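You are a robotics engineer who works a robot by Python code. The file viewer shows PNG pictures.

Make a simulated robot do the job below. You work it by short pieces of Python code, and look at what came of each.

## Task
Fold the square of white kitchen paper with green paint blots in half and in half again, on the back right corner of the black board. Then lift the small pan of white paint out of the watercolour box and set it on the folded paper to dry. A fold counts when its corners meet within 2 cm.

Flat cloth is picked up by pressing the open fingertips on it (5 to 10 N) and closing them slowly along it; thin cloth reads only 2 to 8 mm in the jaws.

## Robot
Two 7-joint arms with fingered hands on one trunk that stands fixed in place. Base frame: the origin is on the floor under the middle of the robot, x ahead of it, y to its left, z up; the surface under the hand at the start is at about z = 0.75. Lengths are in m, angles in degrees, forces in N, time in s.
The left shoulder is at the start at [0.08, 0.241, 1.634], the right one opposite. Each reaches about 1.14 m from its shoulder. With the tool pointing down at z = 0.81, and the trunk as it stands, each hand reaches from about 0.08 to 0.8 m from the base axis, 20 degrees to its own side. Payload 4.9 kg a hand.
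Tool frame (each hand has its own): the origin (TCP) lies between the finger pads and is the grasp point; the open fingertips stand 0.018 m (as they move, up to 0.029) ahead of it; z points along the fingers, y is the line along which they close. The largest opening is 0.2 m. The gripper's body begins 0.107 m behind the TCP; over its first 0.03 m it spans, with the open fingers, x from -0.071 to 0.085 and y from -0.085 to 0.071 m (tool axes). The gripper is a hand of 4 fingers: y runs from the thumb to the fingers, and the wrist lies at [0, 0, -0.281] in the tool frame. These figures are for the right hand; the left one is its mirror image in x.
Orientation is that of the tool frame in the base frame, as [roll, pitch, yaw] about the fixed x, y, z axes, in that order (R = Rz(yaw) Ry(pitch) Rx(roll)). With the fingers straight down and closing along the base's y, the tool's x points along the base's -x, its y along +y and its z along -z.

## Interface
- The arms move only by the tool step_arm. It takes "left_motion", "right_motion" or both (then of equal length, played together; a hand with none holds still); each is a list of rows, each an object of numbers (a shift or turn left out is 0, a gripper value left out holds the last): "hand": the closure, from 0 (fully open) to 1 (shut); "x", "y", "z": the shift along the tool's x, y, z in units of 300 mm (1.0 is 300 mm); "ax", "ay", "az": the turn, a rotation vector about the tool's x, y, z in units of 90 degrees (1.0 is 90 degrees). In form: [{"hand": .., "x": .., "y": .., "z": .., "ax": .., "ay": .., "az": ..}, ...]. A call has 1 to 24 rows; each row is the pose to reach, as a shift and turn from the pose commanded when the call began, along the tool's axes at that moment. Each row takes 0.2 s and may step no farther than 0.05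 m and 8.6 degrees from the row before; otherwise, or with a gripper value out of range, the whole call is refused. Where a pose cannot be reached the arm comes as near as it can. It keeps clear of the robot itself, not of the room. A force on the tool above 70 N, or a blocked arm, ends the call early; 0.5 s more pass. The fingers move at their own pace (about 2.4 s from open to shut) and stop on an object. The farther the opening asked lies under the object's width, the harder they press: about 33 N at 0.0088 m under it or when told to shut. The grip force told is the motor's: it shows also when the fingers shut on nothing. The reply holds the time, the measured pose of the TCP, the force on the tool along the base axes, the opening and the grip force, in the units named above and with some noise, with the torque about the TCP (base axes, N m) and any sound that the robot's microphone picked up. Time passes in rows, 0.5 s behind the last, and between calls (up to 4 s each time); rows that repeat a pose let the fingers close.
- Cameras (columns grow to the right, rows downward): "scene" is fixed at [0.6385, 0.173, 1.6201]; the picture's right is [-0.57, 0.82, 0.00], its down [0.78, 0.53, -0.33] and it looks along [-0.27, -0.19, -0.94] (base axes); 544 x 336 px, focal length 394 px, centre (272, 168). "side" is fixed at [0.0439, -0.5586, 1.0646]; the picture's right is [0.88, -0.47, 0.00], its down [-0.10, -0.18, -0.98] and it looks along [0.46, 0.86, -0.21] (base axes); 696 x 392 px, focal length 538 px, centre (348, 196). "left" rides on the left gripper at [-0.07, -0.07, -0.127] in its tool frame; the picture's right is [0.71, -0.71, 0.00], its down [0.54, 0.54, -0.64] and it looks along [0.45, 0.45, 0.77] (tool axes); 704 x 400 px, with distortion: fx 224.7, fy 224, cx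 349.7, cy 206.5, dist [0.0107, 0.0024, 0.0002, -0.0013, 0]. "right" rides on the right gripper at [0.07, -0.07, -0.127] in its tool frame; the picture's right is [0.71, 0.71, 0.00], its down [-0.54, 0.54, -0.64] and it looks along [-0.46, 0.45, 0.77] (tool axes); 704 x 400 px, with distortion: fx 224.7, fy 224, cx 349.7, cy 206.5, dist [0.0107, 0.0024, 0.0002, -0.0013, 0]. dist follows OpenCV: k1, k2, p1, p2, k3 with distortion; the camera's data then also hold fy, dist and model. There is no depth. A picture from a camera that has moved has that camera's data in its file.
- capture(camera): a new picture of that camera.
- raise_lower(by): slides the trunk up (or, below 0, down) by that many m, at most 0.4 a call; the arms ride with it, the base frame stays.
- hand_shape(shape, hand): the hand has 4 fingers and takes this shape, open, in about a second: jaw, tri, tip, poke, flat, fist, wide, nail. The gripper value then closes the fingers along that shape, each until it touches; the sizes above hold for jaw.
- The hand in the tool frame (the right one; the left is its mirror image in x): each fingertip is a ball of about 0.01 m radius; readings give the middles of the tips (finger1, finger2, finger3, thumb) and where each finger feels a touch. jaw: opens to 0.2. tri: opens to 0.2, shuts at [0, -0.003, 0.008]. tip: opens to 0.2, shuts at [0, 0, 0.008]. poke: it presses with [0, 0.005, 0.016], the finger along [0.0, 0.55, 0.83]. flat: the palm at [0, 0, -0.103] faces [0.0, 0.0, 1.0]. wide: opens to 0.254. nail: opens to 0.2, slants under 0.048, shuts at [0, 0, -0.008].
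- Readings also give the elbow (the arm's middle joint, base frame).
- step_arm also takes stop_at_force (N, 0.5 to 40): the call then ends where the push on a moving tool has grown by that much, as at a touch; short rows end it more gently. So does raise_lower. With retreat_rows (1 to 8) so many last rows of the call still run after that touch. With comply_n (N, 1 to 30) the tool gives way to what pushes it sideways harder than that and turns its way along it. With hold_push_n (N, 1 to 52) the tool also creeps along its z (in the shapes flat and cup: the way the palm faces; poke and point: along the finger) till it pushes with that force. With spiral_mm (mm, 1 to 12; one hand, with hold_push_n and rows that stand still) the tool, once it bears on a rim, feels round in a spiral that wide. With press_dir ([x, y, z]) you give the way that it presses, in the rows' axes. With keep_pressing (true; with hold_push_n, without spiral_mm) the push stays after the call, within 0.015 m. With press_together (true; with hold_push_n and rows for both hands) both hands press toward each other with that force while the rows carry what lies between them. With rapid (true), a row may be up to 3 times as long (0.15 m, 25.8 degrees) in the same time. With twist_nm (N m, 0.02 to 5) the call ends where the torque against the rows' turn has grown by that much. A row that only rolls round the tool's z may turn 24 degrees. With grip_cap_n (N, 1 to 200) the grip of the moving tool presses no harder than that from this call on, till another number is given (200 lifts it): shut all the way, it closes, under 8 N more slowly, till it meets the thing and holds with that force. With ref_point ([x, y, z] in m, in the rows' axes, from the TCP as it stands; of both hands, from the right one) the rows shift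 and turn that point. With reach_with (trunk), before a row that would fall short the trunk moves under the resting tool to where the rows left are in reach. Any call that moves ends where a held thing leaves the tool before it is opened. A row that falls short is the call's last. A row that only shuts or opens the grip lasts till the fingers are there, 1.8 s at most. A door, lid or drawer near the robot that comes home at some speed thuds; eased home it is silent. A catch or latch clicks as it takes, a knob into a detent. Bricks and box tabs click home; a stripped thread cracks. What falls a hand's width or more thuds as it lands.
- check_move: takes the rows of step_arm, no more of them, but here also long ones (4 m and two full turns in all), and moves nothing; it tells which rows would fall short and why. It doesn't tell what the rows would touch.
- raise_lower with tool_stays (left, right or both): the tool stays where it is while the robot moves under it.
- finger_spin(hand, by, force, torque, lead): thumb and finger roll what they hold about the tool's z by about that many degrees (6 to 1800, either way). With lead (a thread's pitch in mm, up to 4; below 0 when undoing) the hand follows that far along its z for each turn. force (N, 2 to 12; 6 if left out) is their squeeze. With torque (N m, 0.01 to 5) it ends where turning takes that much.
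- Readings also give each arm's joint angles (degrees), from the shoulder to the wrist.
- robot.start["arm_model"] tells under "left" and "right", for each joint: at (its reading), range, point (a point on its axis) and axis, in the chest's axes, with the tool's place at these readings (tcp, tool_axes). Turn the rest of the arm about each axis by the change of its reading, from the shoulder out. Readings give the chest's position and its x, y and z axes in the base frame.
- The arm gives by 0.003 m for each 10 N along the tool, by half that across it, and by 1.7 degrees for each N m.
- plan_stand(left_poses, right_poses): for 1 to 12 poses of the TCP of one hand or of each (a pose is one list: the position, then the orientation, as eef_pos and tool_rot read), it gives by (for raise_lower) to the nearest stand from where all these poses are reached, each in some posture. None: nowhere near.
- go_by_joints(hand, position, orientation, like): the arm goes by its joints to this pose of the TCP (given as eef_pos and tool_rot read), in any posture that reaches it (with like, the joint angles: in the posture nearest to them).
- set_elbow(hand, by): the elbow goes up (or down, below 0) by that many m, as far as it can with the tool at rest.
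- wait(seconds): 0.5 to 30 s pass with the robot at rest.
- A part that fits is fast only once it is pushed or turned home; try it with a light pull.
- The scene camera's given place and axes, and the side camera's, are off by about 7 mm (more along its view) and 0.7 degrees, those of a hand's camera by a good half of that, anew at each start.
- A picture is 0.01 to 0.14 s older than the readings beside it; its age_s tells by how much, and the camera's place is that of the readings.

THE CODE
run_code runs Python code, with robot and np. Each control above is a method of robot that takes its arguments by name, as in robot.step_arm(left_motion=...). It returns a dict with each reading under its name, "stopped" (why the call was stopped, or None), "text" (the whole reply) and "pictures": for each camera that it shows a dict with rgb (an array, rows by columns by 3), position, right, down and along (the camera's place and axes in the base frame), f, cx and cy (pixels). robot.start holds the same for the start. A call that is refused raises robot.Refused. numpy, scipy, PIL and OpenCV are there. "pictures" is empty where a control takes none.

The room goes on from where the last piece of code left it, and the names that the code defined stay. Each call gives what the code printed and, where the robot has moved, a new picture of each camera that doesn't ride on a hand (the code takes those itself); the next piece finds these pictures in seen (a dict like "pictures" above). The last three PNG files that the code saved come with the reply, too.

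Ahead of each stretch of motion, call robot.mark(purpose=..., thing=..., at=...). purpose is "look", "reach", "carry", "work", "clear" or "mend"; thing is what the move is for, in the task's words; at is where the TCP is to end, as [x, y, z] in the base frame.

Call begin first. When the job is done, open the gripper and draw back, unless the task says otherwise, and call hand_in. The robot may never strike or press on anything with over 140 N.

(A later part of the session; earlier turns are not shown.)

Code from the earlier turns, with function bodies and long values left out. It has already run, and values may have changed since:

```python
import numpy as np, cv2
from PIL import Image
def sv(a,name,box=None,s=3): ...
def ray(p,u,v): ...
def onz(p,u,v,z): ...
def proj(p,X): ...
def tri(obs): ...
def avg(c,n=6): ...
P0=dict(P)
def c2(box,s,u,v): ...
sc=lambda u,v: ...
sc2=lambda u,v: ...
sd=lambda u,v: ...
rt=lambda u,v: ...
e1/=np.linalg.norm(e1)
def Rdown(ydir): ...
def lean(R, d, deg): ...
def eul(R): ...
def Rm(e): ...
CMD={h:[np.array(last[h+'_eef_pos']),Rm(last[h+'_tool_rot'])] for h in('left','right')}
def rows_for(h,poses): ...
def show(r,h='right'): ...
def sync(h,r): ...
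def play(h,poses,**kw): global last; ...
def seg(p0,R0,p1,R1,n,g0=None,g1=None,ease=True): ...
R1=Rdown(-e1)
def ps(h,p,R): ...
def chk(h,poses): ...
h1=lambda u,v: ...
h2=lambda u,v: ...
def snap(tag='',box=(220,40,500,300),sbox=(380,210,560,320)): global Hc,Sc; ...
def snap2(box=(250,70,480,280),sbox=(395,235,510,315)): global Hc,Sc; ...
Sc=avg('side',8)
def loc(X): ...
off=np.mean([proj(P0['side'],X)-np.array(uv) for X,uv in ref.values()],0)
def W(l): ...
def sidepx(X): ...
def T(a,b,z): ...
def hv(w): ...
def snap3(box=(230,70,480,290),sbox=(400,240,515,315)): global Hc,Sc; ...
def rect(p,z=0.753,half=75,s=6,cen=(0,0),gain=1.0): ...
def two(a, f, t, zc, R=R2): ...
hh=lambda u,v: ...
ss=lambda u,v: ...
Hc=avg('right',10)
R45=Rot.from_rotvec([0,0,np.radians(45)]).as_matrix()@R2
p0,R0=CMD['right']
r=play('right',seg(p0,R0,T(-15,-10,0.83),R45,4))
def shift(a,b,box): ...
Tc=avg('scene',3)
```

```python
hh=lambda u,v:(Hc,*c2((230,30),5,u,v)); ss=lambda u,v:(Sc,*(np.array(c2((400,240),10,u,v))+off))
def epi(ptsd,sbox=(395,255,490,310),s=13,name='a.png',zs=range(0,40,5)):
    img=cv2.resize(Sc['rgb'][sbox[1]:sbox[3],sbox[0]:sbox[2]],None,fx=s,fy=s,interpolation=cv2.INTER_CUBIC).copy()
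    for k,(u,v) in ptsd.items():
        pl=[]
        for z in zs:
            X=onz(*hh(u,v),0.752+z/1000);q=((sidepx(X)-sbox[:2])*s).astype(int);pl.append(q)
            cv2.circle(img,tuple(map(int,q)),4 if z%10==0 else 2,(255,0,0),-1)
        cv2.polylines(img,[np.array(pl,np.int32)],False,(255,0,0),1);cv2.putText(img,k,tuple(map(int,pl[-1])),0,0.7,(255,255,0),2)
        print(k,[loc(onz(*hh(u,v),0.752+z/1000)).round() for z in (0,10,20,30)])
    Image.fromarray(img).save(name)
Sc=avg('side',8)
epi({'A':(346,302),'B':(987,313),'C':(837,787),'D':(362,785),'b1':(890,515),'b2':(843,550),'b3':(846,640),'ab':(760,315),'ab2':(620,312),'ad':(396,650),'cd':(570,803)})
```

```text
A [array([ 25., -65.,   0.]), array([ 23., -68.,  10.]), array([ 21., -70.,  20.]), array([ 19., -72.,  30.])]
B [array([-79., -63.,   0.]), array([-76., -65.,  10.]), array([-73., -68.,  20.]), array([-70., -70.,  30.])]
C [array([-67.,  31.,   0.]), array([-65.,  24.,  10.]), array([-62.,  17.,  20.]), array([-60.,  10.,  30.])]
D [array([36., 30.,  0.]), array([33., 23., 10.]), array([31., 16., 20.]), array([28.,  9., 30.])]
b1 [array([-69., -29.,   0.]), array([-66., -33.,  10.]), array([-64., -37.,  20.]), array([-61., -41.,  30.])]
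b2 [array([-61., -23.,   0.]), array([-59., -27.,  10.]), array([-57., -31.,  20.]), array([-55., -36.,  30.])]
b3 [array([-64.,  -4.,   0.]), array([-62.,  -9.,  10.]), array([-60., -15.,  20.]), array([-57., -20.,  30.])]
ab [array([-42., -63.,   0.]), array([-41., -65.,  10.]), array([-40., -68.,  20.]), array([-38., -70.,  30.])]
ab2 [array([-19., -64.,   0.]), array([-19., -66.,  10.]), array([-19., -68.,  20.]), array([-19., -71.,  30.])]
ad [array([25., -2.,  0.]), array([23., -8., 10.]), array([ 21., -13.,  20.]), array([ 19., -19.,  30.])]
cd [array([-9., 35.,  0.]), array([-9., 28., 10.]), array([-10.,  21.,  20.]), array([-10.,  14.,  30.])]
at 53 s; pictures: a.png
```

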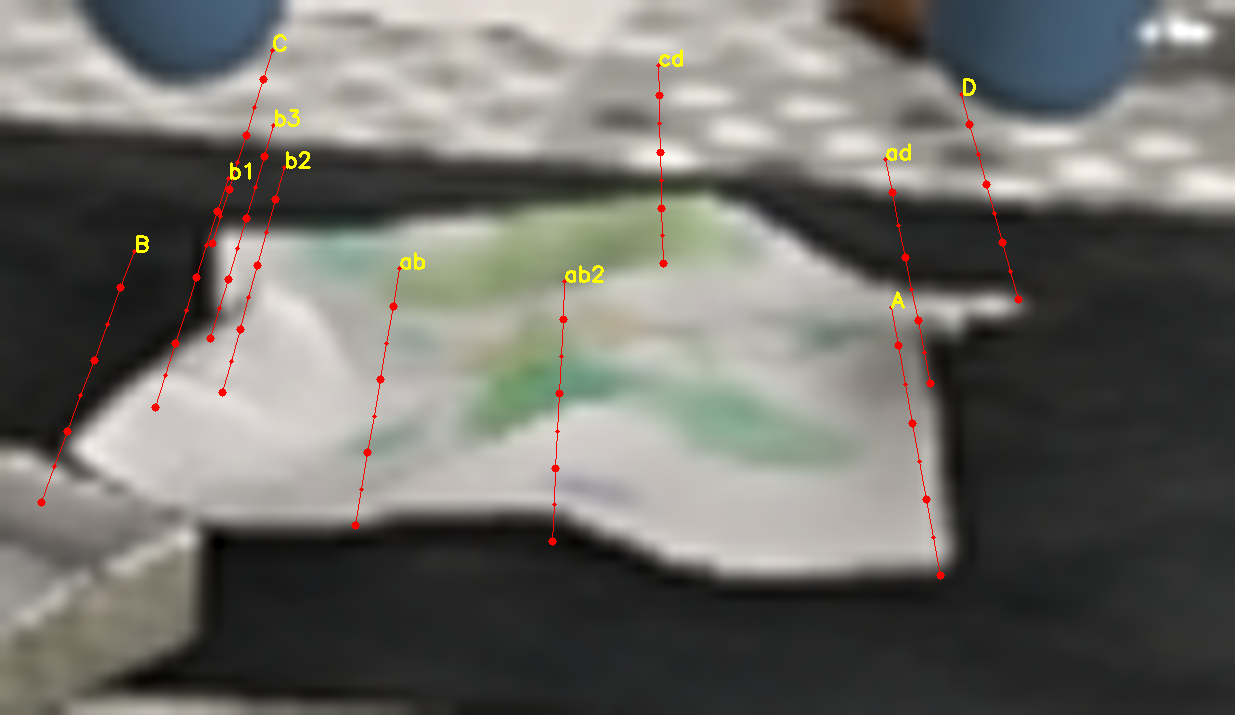

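```python
robot.mark(purpose='reach',thing='left edge of the square of white kitchen paper',at=[float(x) for x in T(-59,-25,0.771)])
r=robot.hand_shape(shape='tip',hand='right'); show(r)
p0,R0=CMD['right']
path=seg(p0,R0,T(-59,-25,0.803),R1,8,0,hv(0.024))+[(T(-59,-25,0.797),R1,None),(T(-59,-25,0.791),R1,None)]+seg(T(-59,-25,0.791),R1,T(-59,-25,0.7725),R1,3)+[(T(-59,-25,0.7725),R1,None)]
r=play('right',path)
print(loc(np.array(r['right_eef_pos'])),r['right_fingertips'],r.get('right_touch'),r.get('right_mean force'))
snap3(box=(230,70,480,290),sbox=(370,240,485,315))
Image.fromarray(rect(Hc,0.756,s=6,gain=1.1,cen=(-25,-15))).save('c.png')
```

```text
t 53.6 stopped None | pos [0.56, 0.0979, 0.8263] rot [-180.0, -0.1, -174.7] F [0.0, -0.7, 0.4] w 0.1947 gf 0.1
t 56.9 stopped None | pos [0.5169, 0.1134, 0.7681] rot [-179.6, -0.3, -129.7] F [0.1, 0.1, -0.3] w 0.0268 gf 7.6
[-59.4514 -26.2116  16.1   ] [[0.1435, -0.0004, -0.0115], [0.0, 0.0144, 0.0041], [-0.1417, -0.0002, -0.0098], [0.0003, -0.0179, 0.0039]] None None
at 57 s; pictures: scene, side, a.png, b.png, c.png
```

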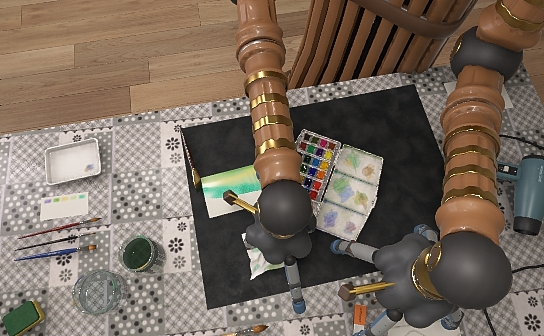

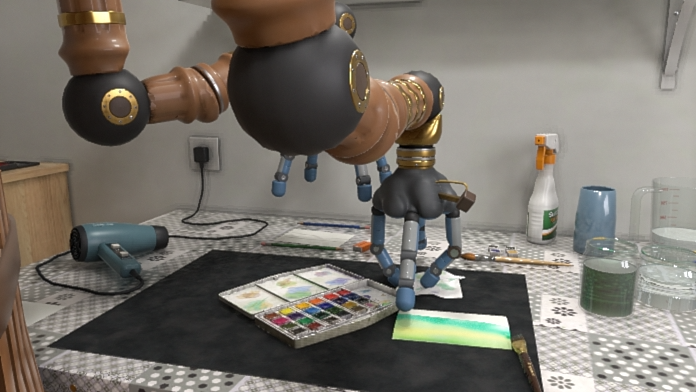

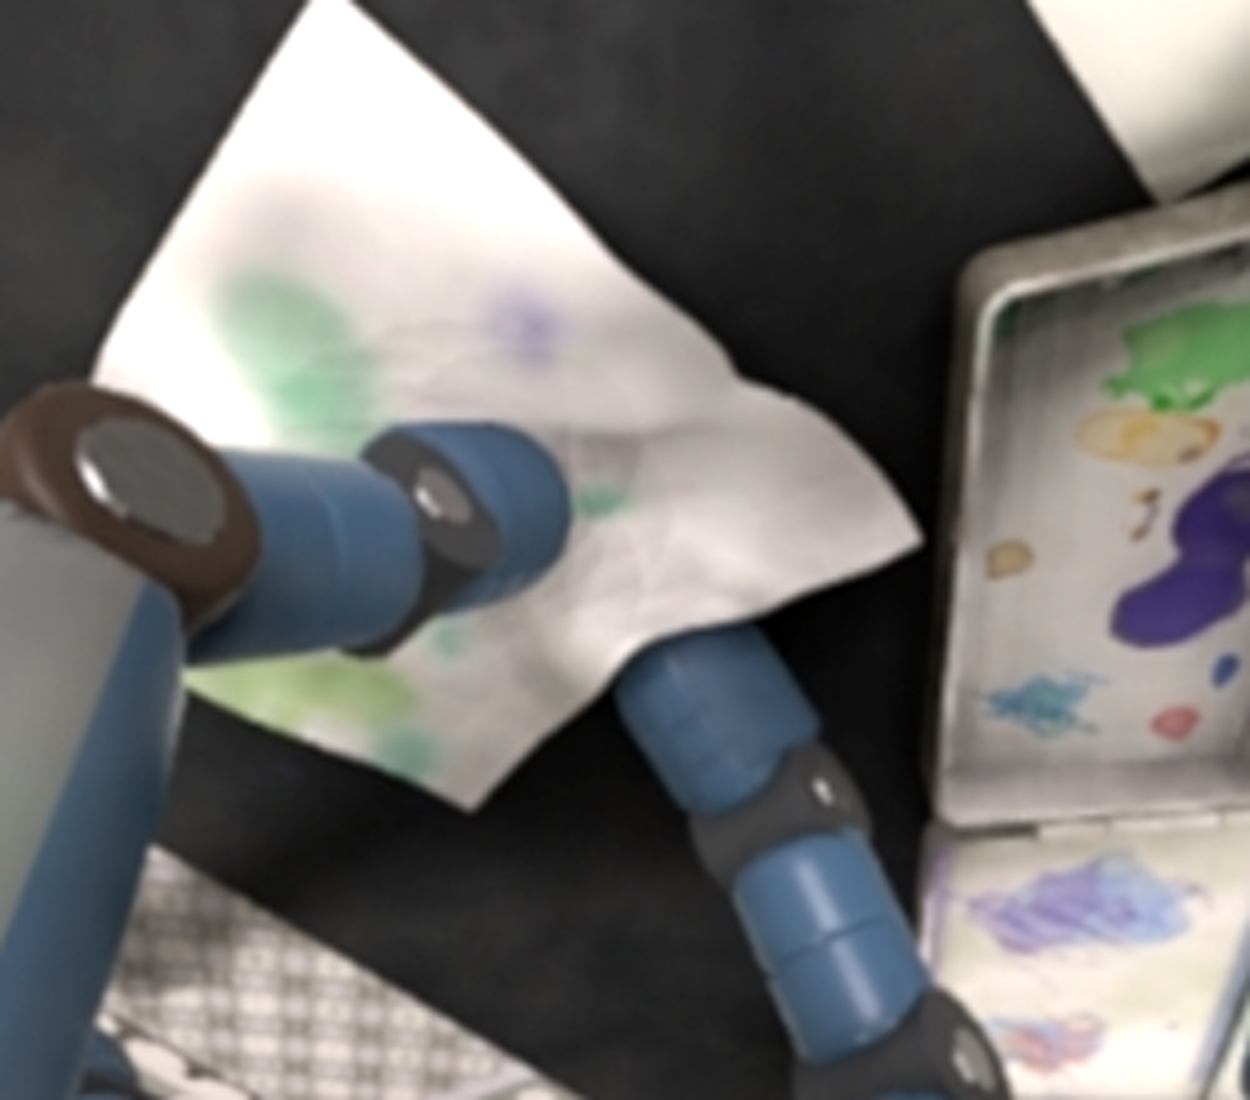

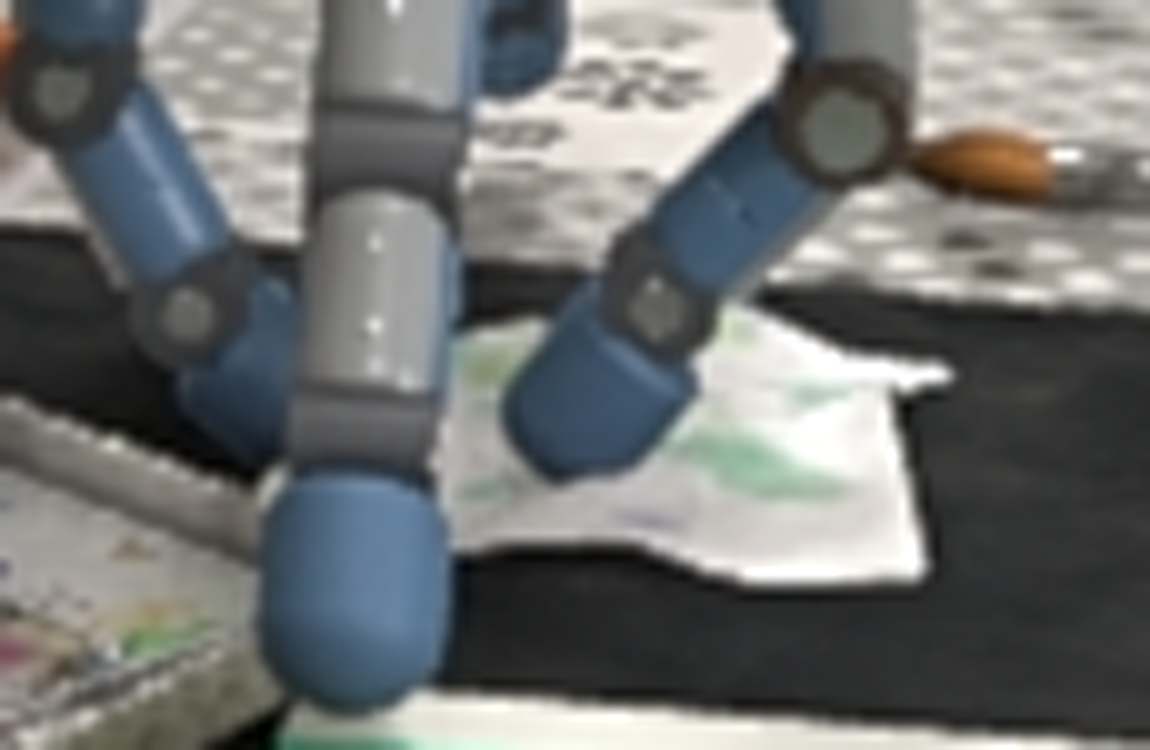

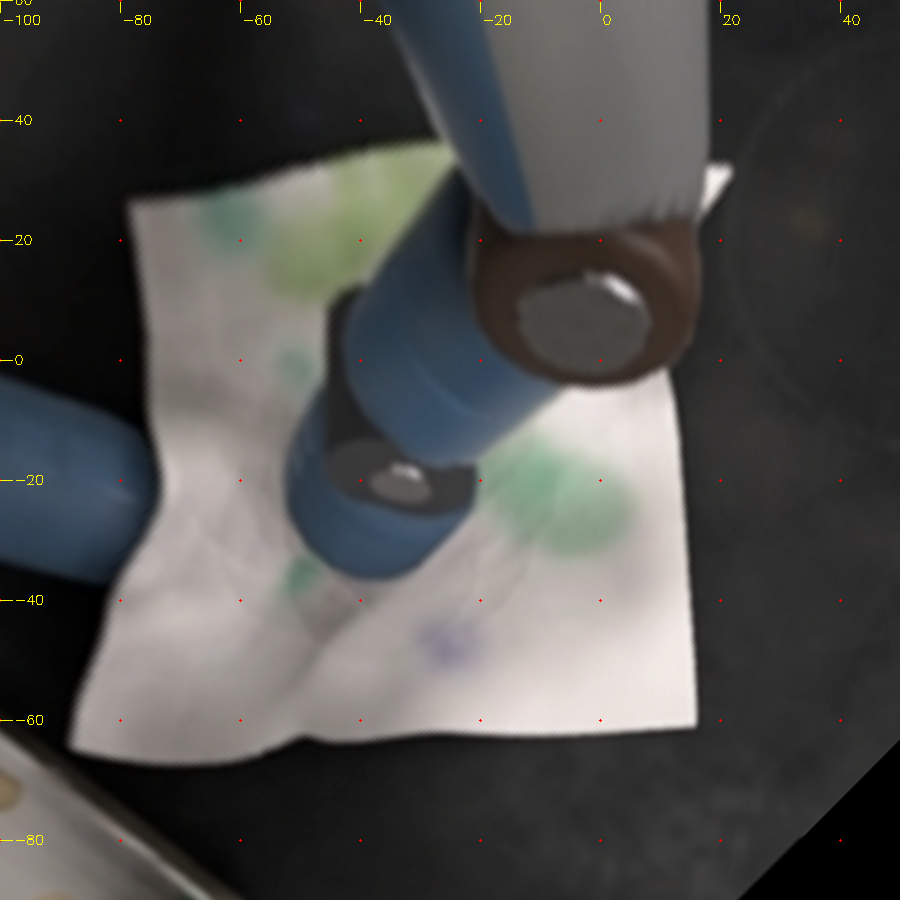

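```python
p0,R0=CMD['right']
r=play('right',[(p0,R0,1.0)],grip_cap_n=6)
print(r['text'])
snap3(box=(230,70,480,290),sbox=(370,240,485,315))
```

```text
t 58.5 stopped None | pos [0.5173, 0.1154, 0.7745] rot [-179.8, 0.1, -129.7] F [-1.0, 1.3, 10.1] w 0.0002 gf 2.7
t: 58.5
left_eef_pos: [0.4859, 0.3296, 0.8939]
left_tool_rot: [-180.0, -0.1, -180.0]
left_ft_force: [0.6, -0.2, -0.1]
left_mean force: [0.07, 0.24, -0.14]
left_torque: [-0.01, -0.03, 0.02]
left_grip_width: 0.1999
left_finger_force: 0.0
left_shape: jaw
left_fingertips: [[-0.1104, 0.0001, 0.008], [0.0001, 0.1103, 0.0081], [0.1101, -0.0006, 0.0083], [0.0006, -0.1094, 0.0077]]
left_joint angles: [9.7, -2.8, 2.5, 116.8, 0.2, -113.9, 77.8]
left_elbow: [0.098, 0.2475, 1.0462]
right_eef_pos: [0.5173, 0.1154, 0.7745]
right_tool_rot: [-179.8, 0.1, -129.7]
right_ft_force: [-1.0, 1.3, 10.1]
right_mean force: [-0.39, 0.0, 5.48]
right_torque: [0.05, 0.01, 0.01]
right_grip_width: 0.0002
right_finger_force: 2.7
right_shape: tip
right_fingertips: [[0.1453, 0.0001, -0.0128], [-0.0004, 0.0061, 0.0108], [-0.1418, 0.0, -0.009], [0.0003, -0.0107, 0.0109]]
right_touch: [-, [0.0006, 0.0078, 0.0216], -, -]
right_joint angles: [-27.2, 14.1, -15.3, 80.1, 3.5, -93.5, -98.0]
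right_elbow: [0.2082, -0.1658, 1.0701]
right joints allow a turn about the tool's z of: [280.0, -80.0]
trunk travel left (down, up): [-0.512, 0.328]
chest position: [0.0034, 0.0027, 1.494]
chest axes: [[1.0, 0.0001, -0.002], [-0.0001, 1.0, -0.0011], [0.002, 0.0011, 1.0]]
at 59 s; pictures: scene, side, a.png, b.png
```

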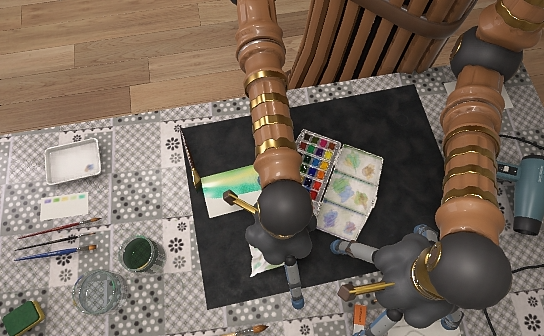

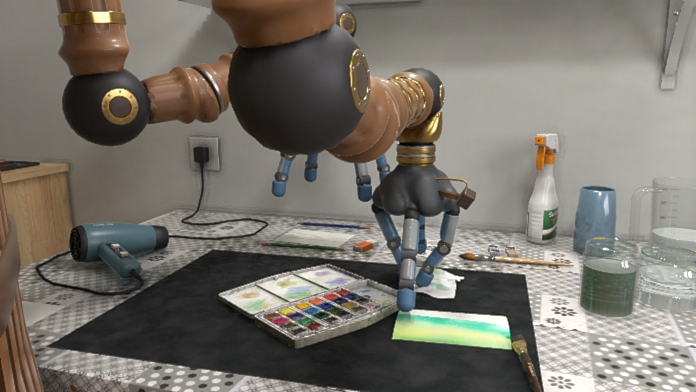

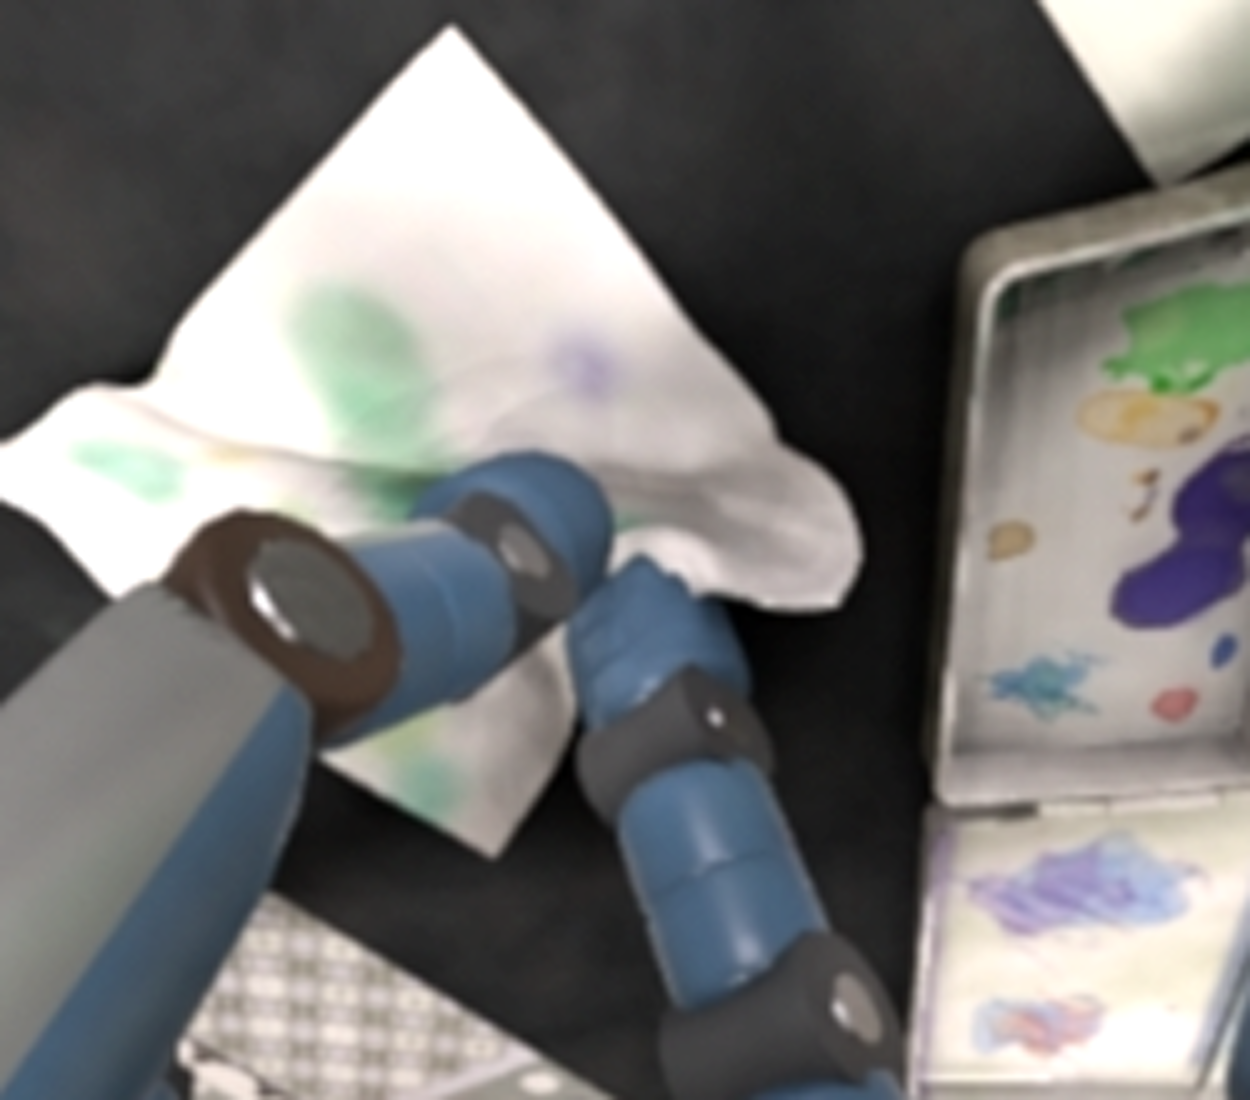

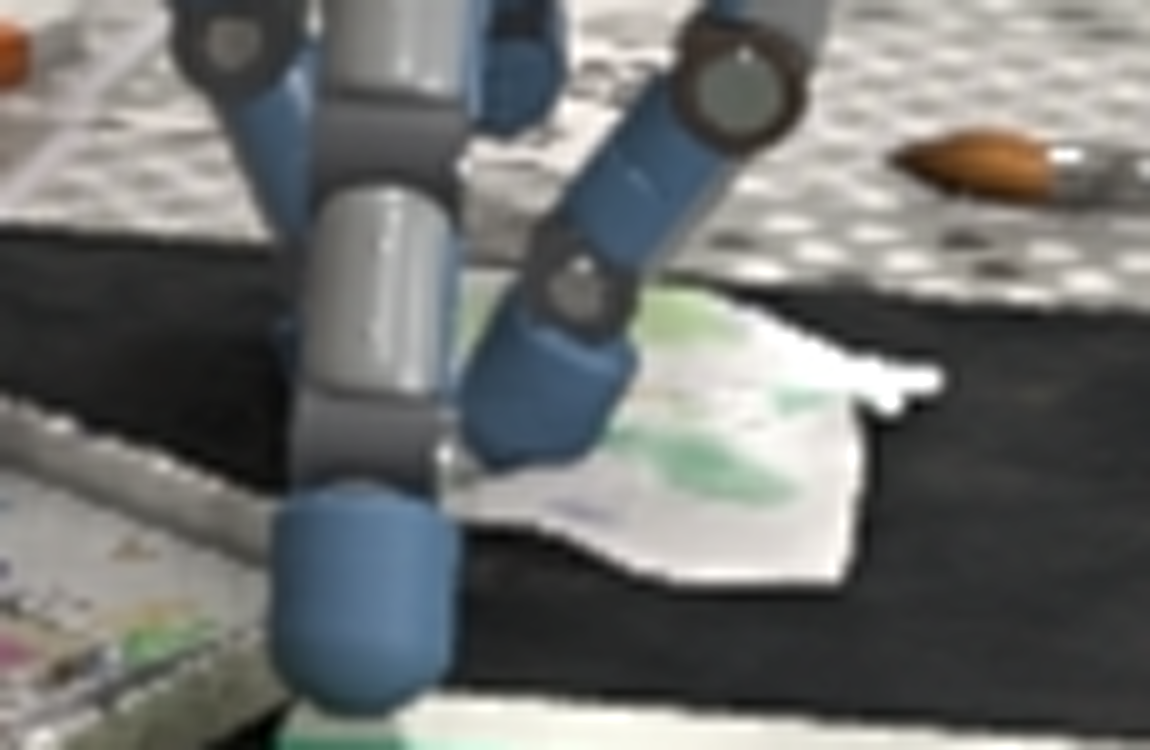

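```python
robot.mark(purpose='work',thing='square of white kitchen paper (first fold: left edge onto right edge)',at=[float(x) for x in T(-5,-20,0.776)])
p0,R0=CMD['right']
path=[(T(-59,-25,0.778),R1,None),(T(-58,-25,0.785),R1,None),(T(-55,-24,0.792),R1,None),(T(-50,-23,0.798),R1,None)]
r=play('right',path)
print(loc(np.array(r['right_eef_pos'])),r['right_fingertips'],r.get('right_touch'))
def snap4(box=(230,60,480,280),sbox=(375,230,490,315),gain=1.1):
    global Hc,Sc
    robot.capture(camera='side')
    Hc=avg('right',4);Sc=avg('side',4)
    g=Hc['rgb'].astype(float); g=np.clip(g*gain,0,255).astype(np.uint8)
    sv(g,'a.png',box,5);sv(Sc,'b.png',sbox,10)
snap4()
```

```text
t 60.5 stopped None | pos [0.5253, 0.1097, 0.795] rot [-179.8, 0.0, -129.7] F [0.1, 1.2, -0.1] w 0.0002 gf 6.3
[-50.6088 -23.7504  43.    ] [[0.1159, 0.0002, 0.0054], [-0.0004, 0.0061, 0.0108], [-0.1155, -0.0004, 0.006], [0.0003, -0.0107, 0.0109]] None
at 61 s; pictures: scene, side, a.png, b.png
```

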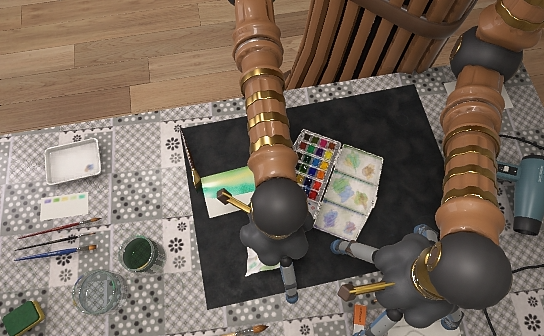

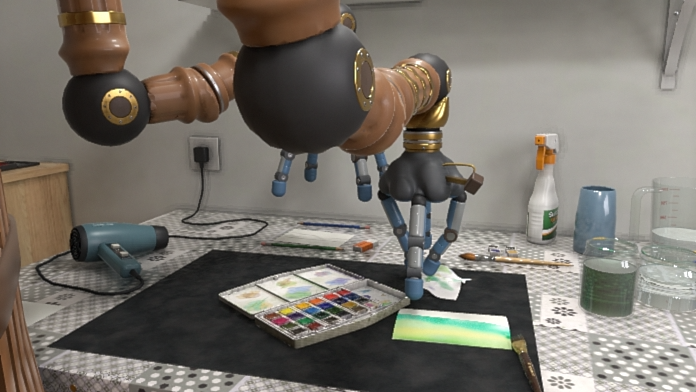

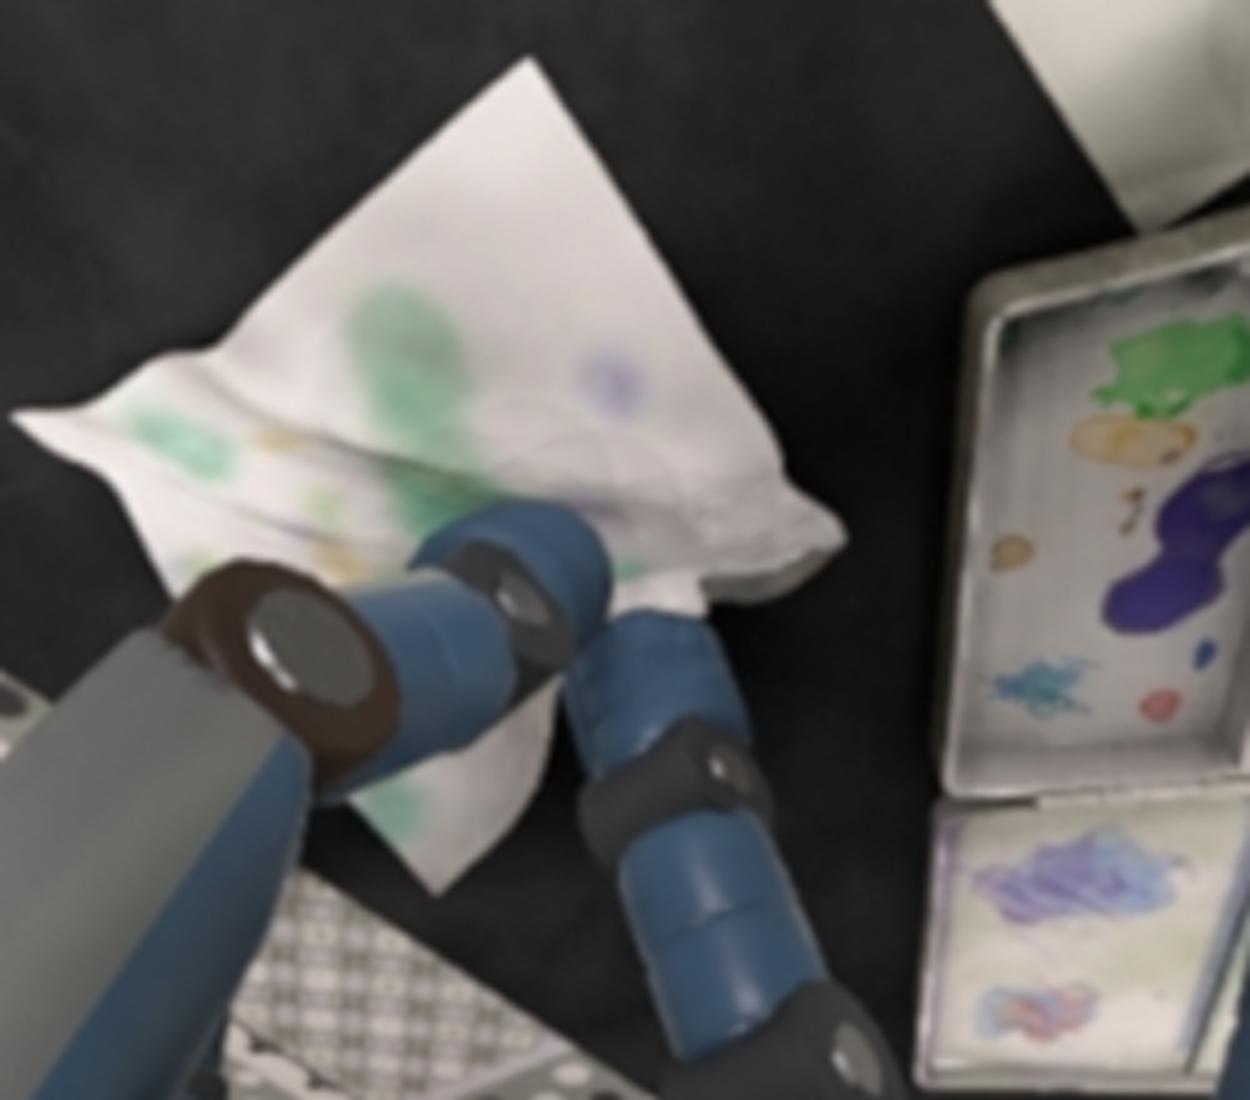

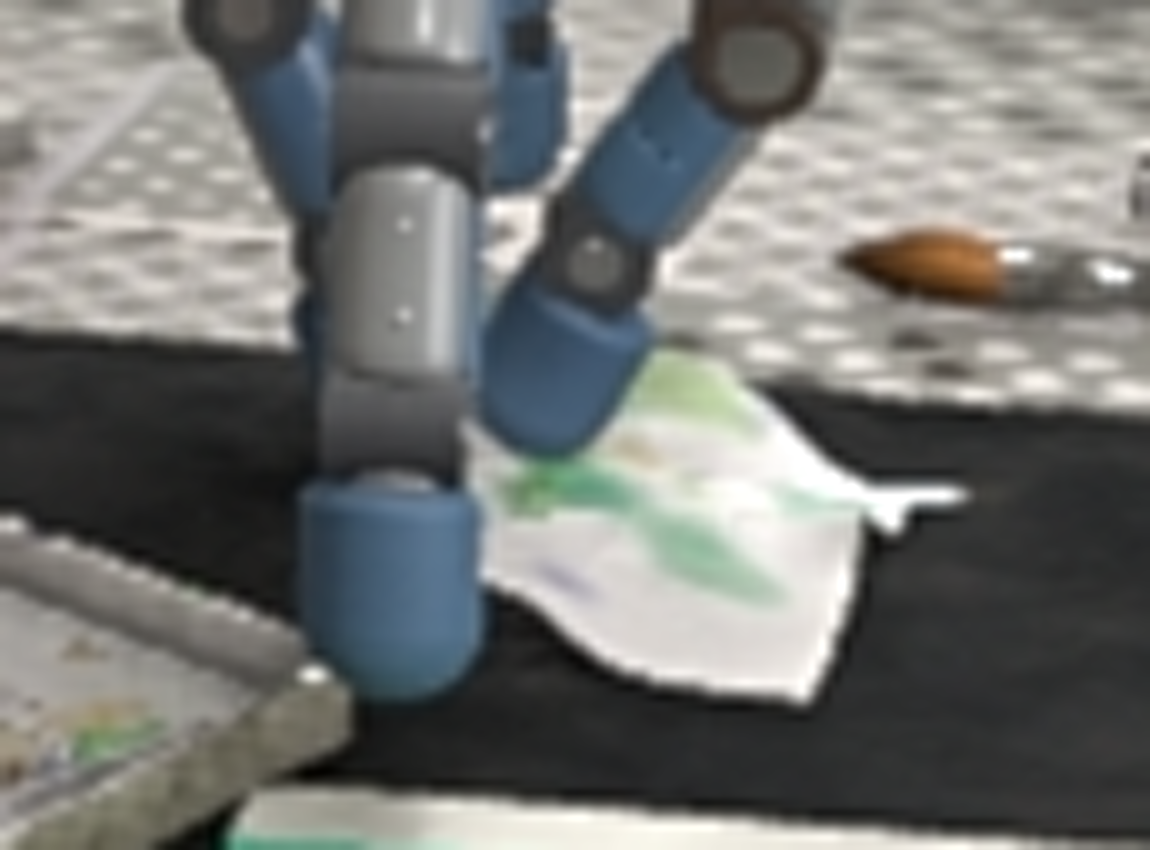

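```python
def mk(box,sbox,s1=5,s2=10):
    H_,S_=Hc,Sc
    return (lambda u,v:(H_,*c2(box,s1,u,v))),(lambda u,v:(S_,*(np.array(c2(sbox,s2,u,v))+off)))
hh,ss=mk((230,60),(375,230))
for k,o in {'A':[hh(530,57),ss(810,702)],'D':[hh(12,413),ss(968,493)],'bigp':[hh(615,383),ss(565,578)],'round':[hh(405,335),ss(730,570)]}.items():
    x,e=tri(o);print(k,loc(x).round(1),e)
for k,q in {'B':hh(845,540),'C':hh(438,895)}.items(): print(k,[loc(onz(*q,0.752+z/1000)).round() for z in (0,10,20,30,40)])
path=[(T(-45,-22,0.803),R1,None),(T(-38,-21,0.807),R1,None),(T(-31,-20,0.808),R1,None)]
r=play('right',path)
print(loc(np.array(r['right_eef_pos'])),r['right_fingertips'],r.get('right_touch'))
snap4()
```

```text
A [  7.4 -68.1  -1.5] [0.001, 0.001]
D [32.6 25.7 -0.7] [0.001, 0.001]
bigp [-29.7 -47.3   7.5] [0.0003, 0.0003]
round [ -4.2 -29.6   3.8] [0.0002, 0.0002]
B [array([-80., -53.,   0.]), array([-74., -56.,  10.]), array([-68., -58.,  20.]), array([-63., -60.,  30.]), array([-57., -63.,  40.])]
C [array([-88.,  66.,   0.]), array([-82.,  56.,  10.]), array([-75.,  47.,  20.]), array([-69.,  38.,  30.]), array([-63.,  28.,  40.])]
t 61.6 stopped None | pos [0.5409, 0.1003, 0.805] rot [-179.9, -0.1, -129.7] F [-0.1, 0.0, -0.2] w 0.0002 gf 6.3
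[-32.5843 -21.1356  53.    ] [[0.1159, 0.0002, 0.0054], [-0.0004, 0.0061, 0.0108], [-0.1155, -0.0004, 0.006], [0.0003, -0.0107, 0.0109]] None
at 62 s; pictures: scene, side, a.png, b.png
```

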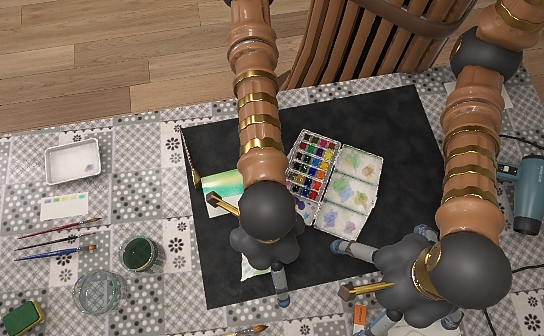

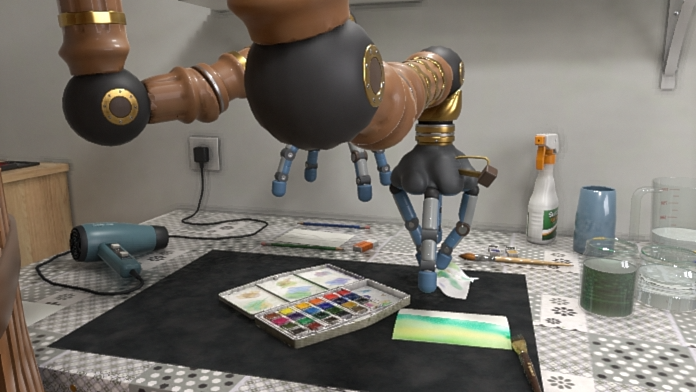

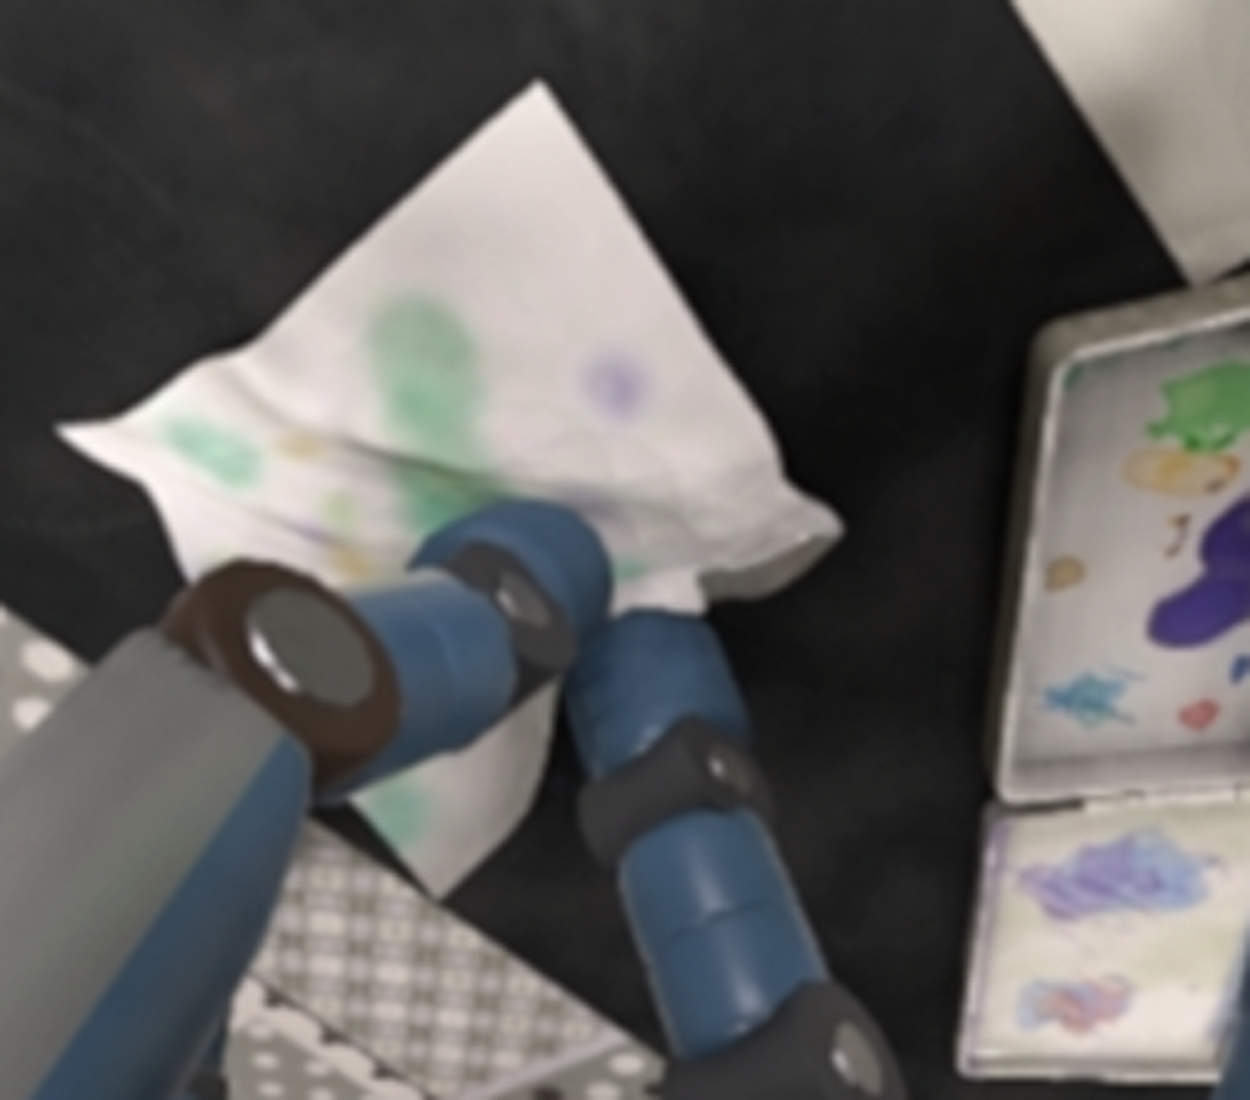

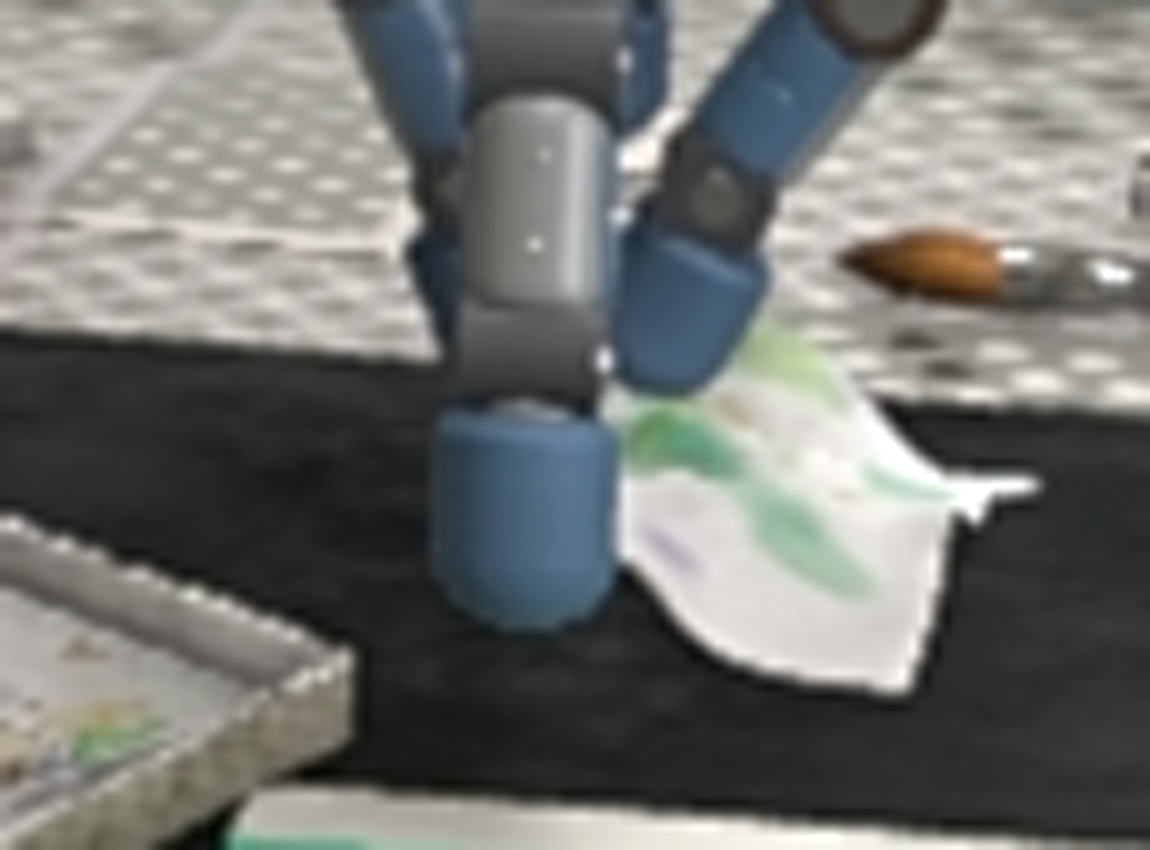

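```python
print('brush',loc(onz(*h1(315,115),0.755)),loc(onz(*h1(505,272),0.755)),'board corner',loc(np.array([0.7175,0.069,0.752])))
def TP(a,b,h,R,d=0.0108): # TCP for pinch point at local (a,b), height h mm
    return T(a,b,0.752+h/1000)-R@np.array([0,-0.002,d])
L1=lambda deg:lean(R1,e1,deg)
robot.mark(purpose='work',thing='square of white kitchen paper (first fold: left edge onto right edge)',at=[float(x) for x in TP(35,-18,16,L1(25))])
path=[]
for t in np.linspace(0,1,9)[1:]:
    R=L1(25*t); path.append((TP(-30+45*t,-20,45+50*np.sin(t*np.pi/2),R),R,None))
r=play('right',path)
print(loc(np.array(r['right_eef_pos'])),r['right_fingertips'],r.get('right_touch'))
snap4(sbox=(400,215,515,315))
```

```text
brush [210.9648 120.8239   3.    ] [ 79.4339 128.8043   3.    ] board corner [123.8613  66.5686   0.    ]
t 63.5 stopped None | pos [0.5796, 0.0703, 0.8553] rot [155.1, -0.1, -129.4] F [0.6, -0.9, 0.8] w 0.0002 gf 6.2
[ 16.3642 -19.817  103.3   ] [[0.1159, 0.0002, 0.0054], [0.0011, 0.0061, 0.0103], [-0.1155, -0.0004, 0.006], [0.0003, -0.0107, 0.0109]] None
at 64 s; pictures: scene, side, a.png, b.png
```

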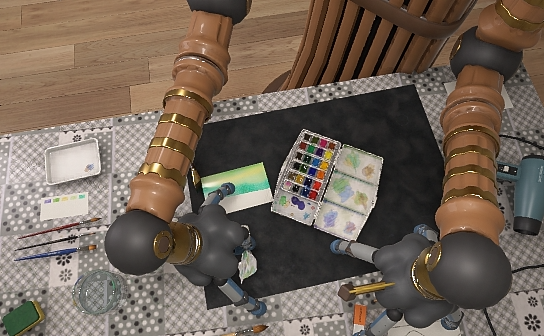

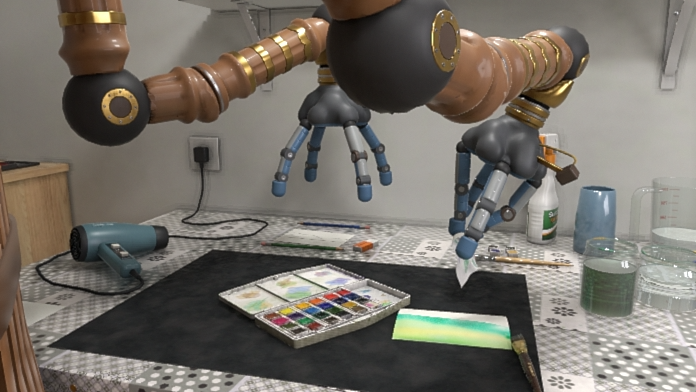

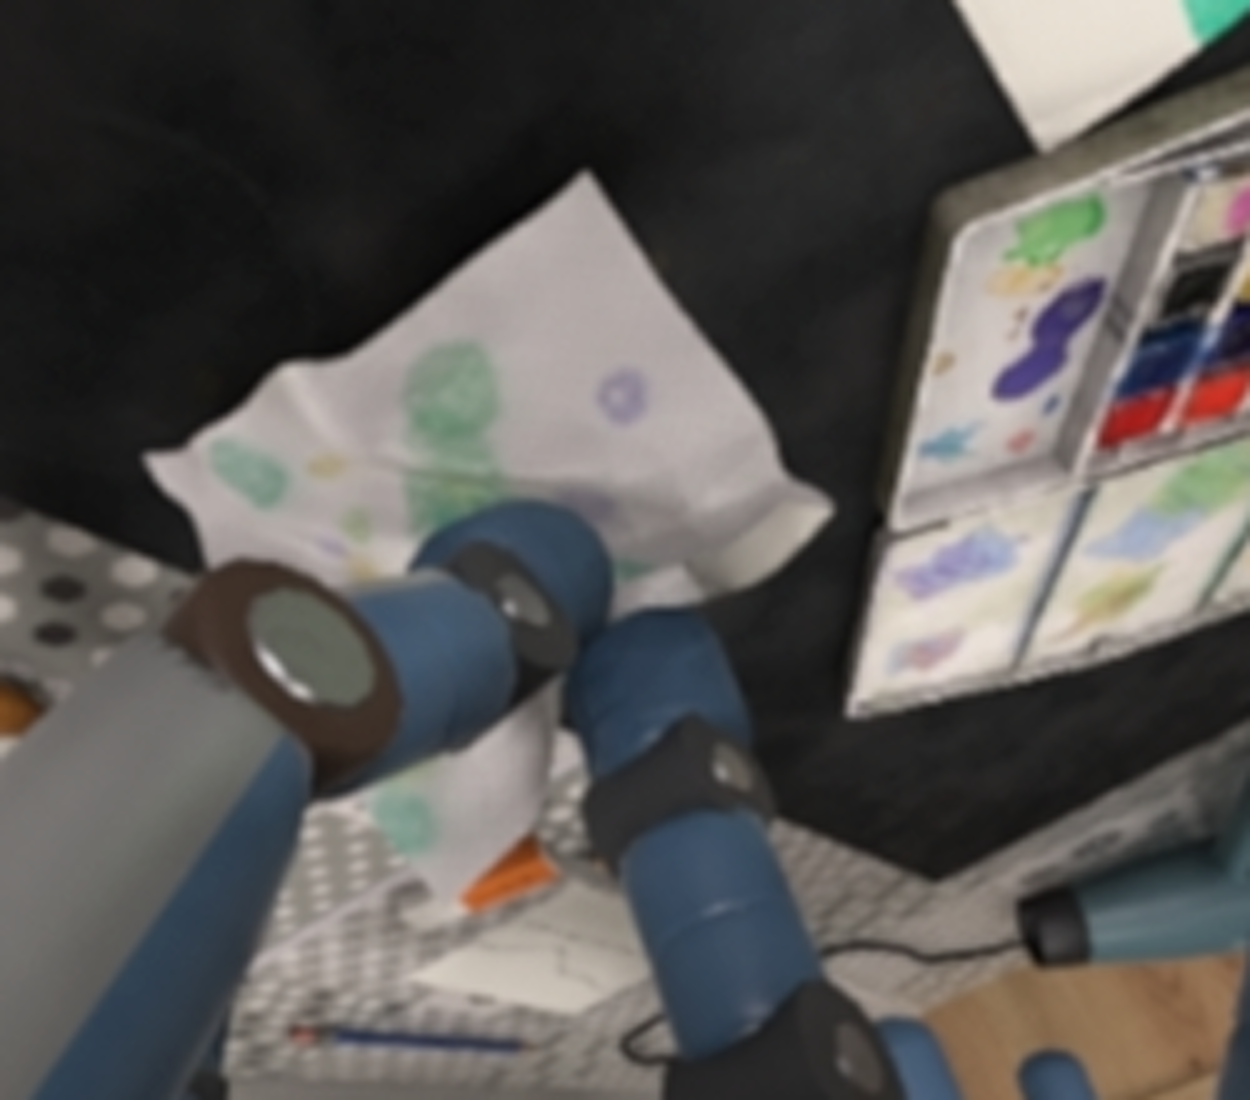

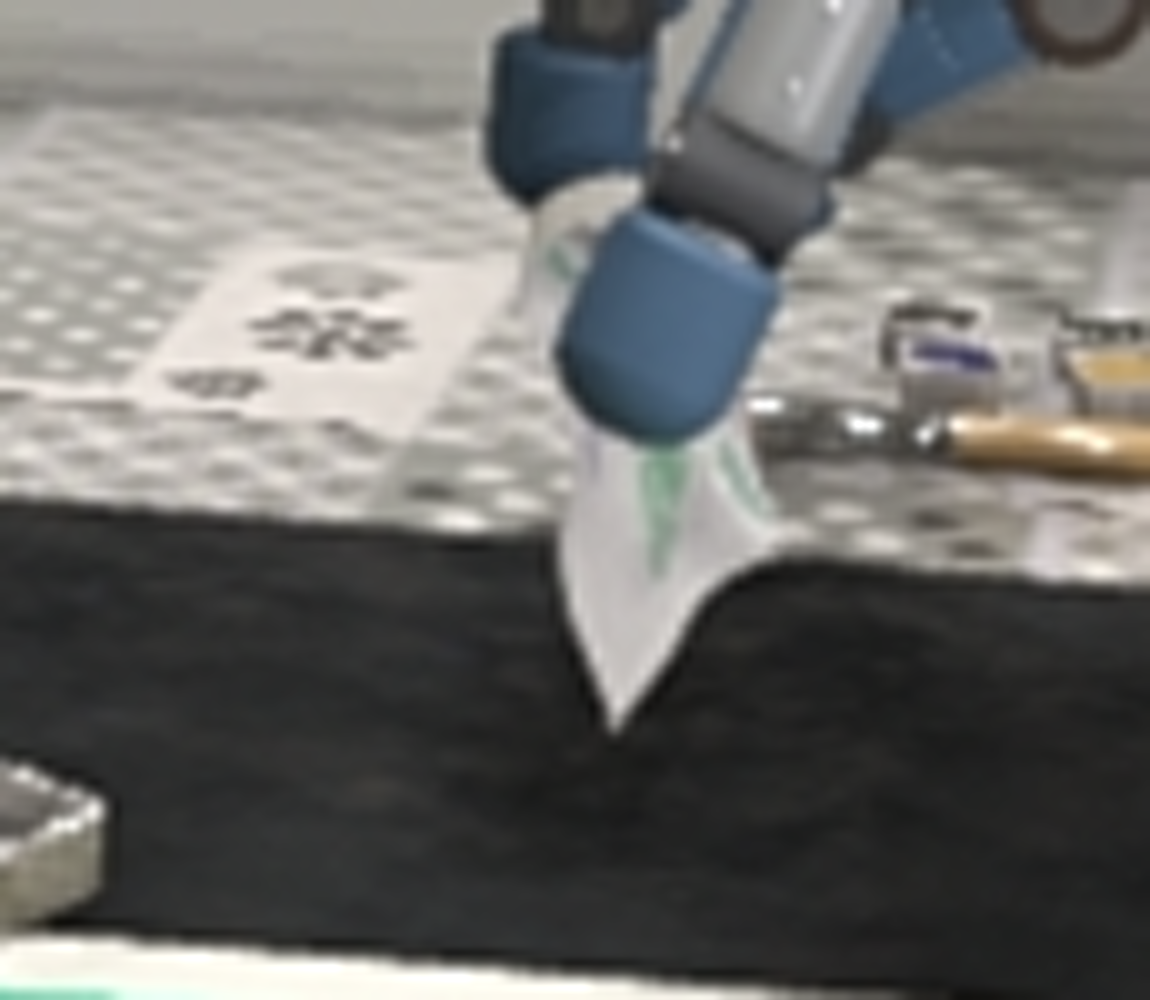

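```python
hh,ss=mk((230,60),(400,215))
for k,o in {'A':[hh(587,170),ss(615,735)],'D':[hh(143,457),ss(798,530)],'bigp':[hh(622,397),ss(592,452)],'round':[hh(455,390),ss(662,500)],'tealbig':[hh(248,472),ss(742,480)],'tealC':[hh(402,822),ss(565,262)],'C':[hh(437,895),ss(515,305)]}.items():
    x,e=tri(o);print(k,loc(x).round(1),e)
for k,q in {'B':hh(835,508),'B2':hh(720,590),'ADmid':hh(345,357)}.items(): print(k,[(loc(onz(*q,0.752+z/1000)).round(),((sidepx(onz(*q,0.752+z/1000))-[400,215])*10).round()) for z in (10,30,70,85,100)])
```

```text
A [ 15.9 -54.6  12.4] [0.0, 0.0]
D [46.5 36.4 15.9] [0.0005, 0.0005]
bigp [ 10.6 -40.5  52.8] [0.0004, 0.0004]
round [ 22.7 -18.4  37.8] [0.0006, 0.0006]
tealbig [36.4 20.7 29.1] [0.0006, 0.0006]
tealC [ 0.8 41.5 70.6] [0.0123, 0.0123]
C [-9.2 45.9 71.7] [0.0223, 0.0223]
B [(array([-109.,  -33.,   10.]), array([-179.,  644.])), (array([-82., -39.,  30.]), array([-12., 550.])), (array([-27., -52.,  70.]), array([342., 350.])), (array([ -7., -57.,  85.]), array([482., 272.])), (array([ 14., -62., 100.]), array([626., 190.]))]
B2 [(array([-105.,    5.,   10.]), array([-128.,  568.])), (array([-79.,  -6.,  30.]), array([ 28., 484.])), (array([-25., -27.,  70.]), array([364., 304.])), (array([ -5., -35.,  85.]), array([497., 233.])), (array([ 15., -43., 100.]), array([636., 158.]))]
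ADmid [(array([26.,  0., 10.]), array([676., 631.])), (array([ 38., -10.,  30.]), array([761., 538.])), (array([ 62., -30.,  70.]), array([942., 342.])), (array([ 72., -38.,  85.]), array([1013.,  265.])), (array([ 81., -46., 100.]), array([1087.,  185.]))]
at 64 s; pictures: none, as the robot has not moved
```

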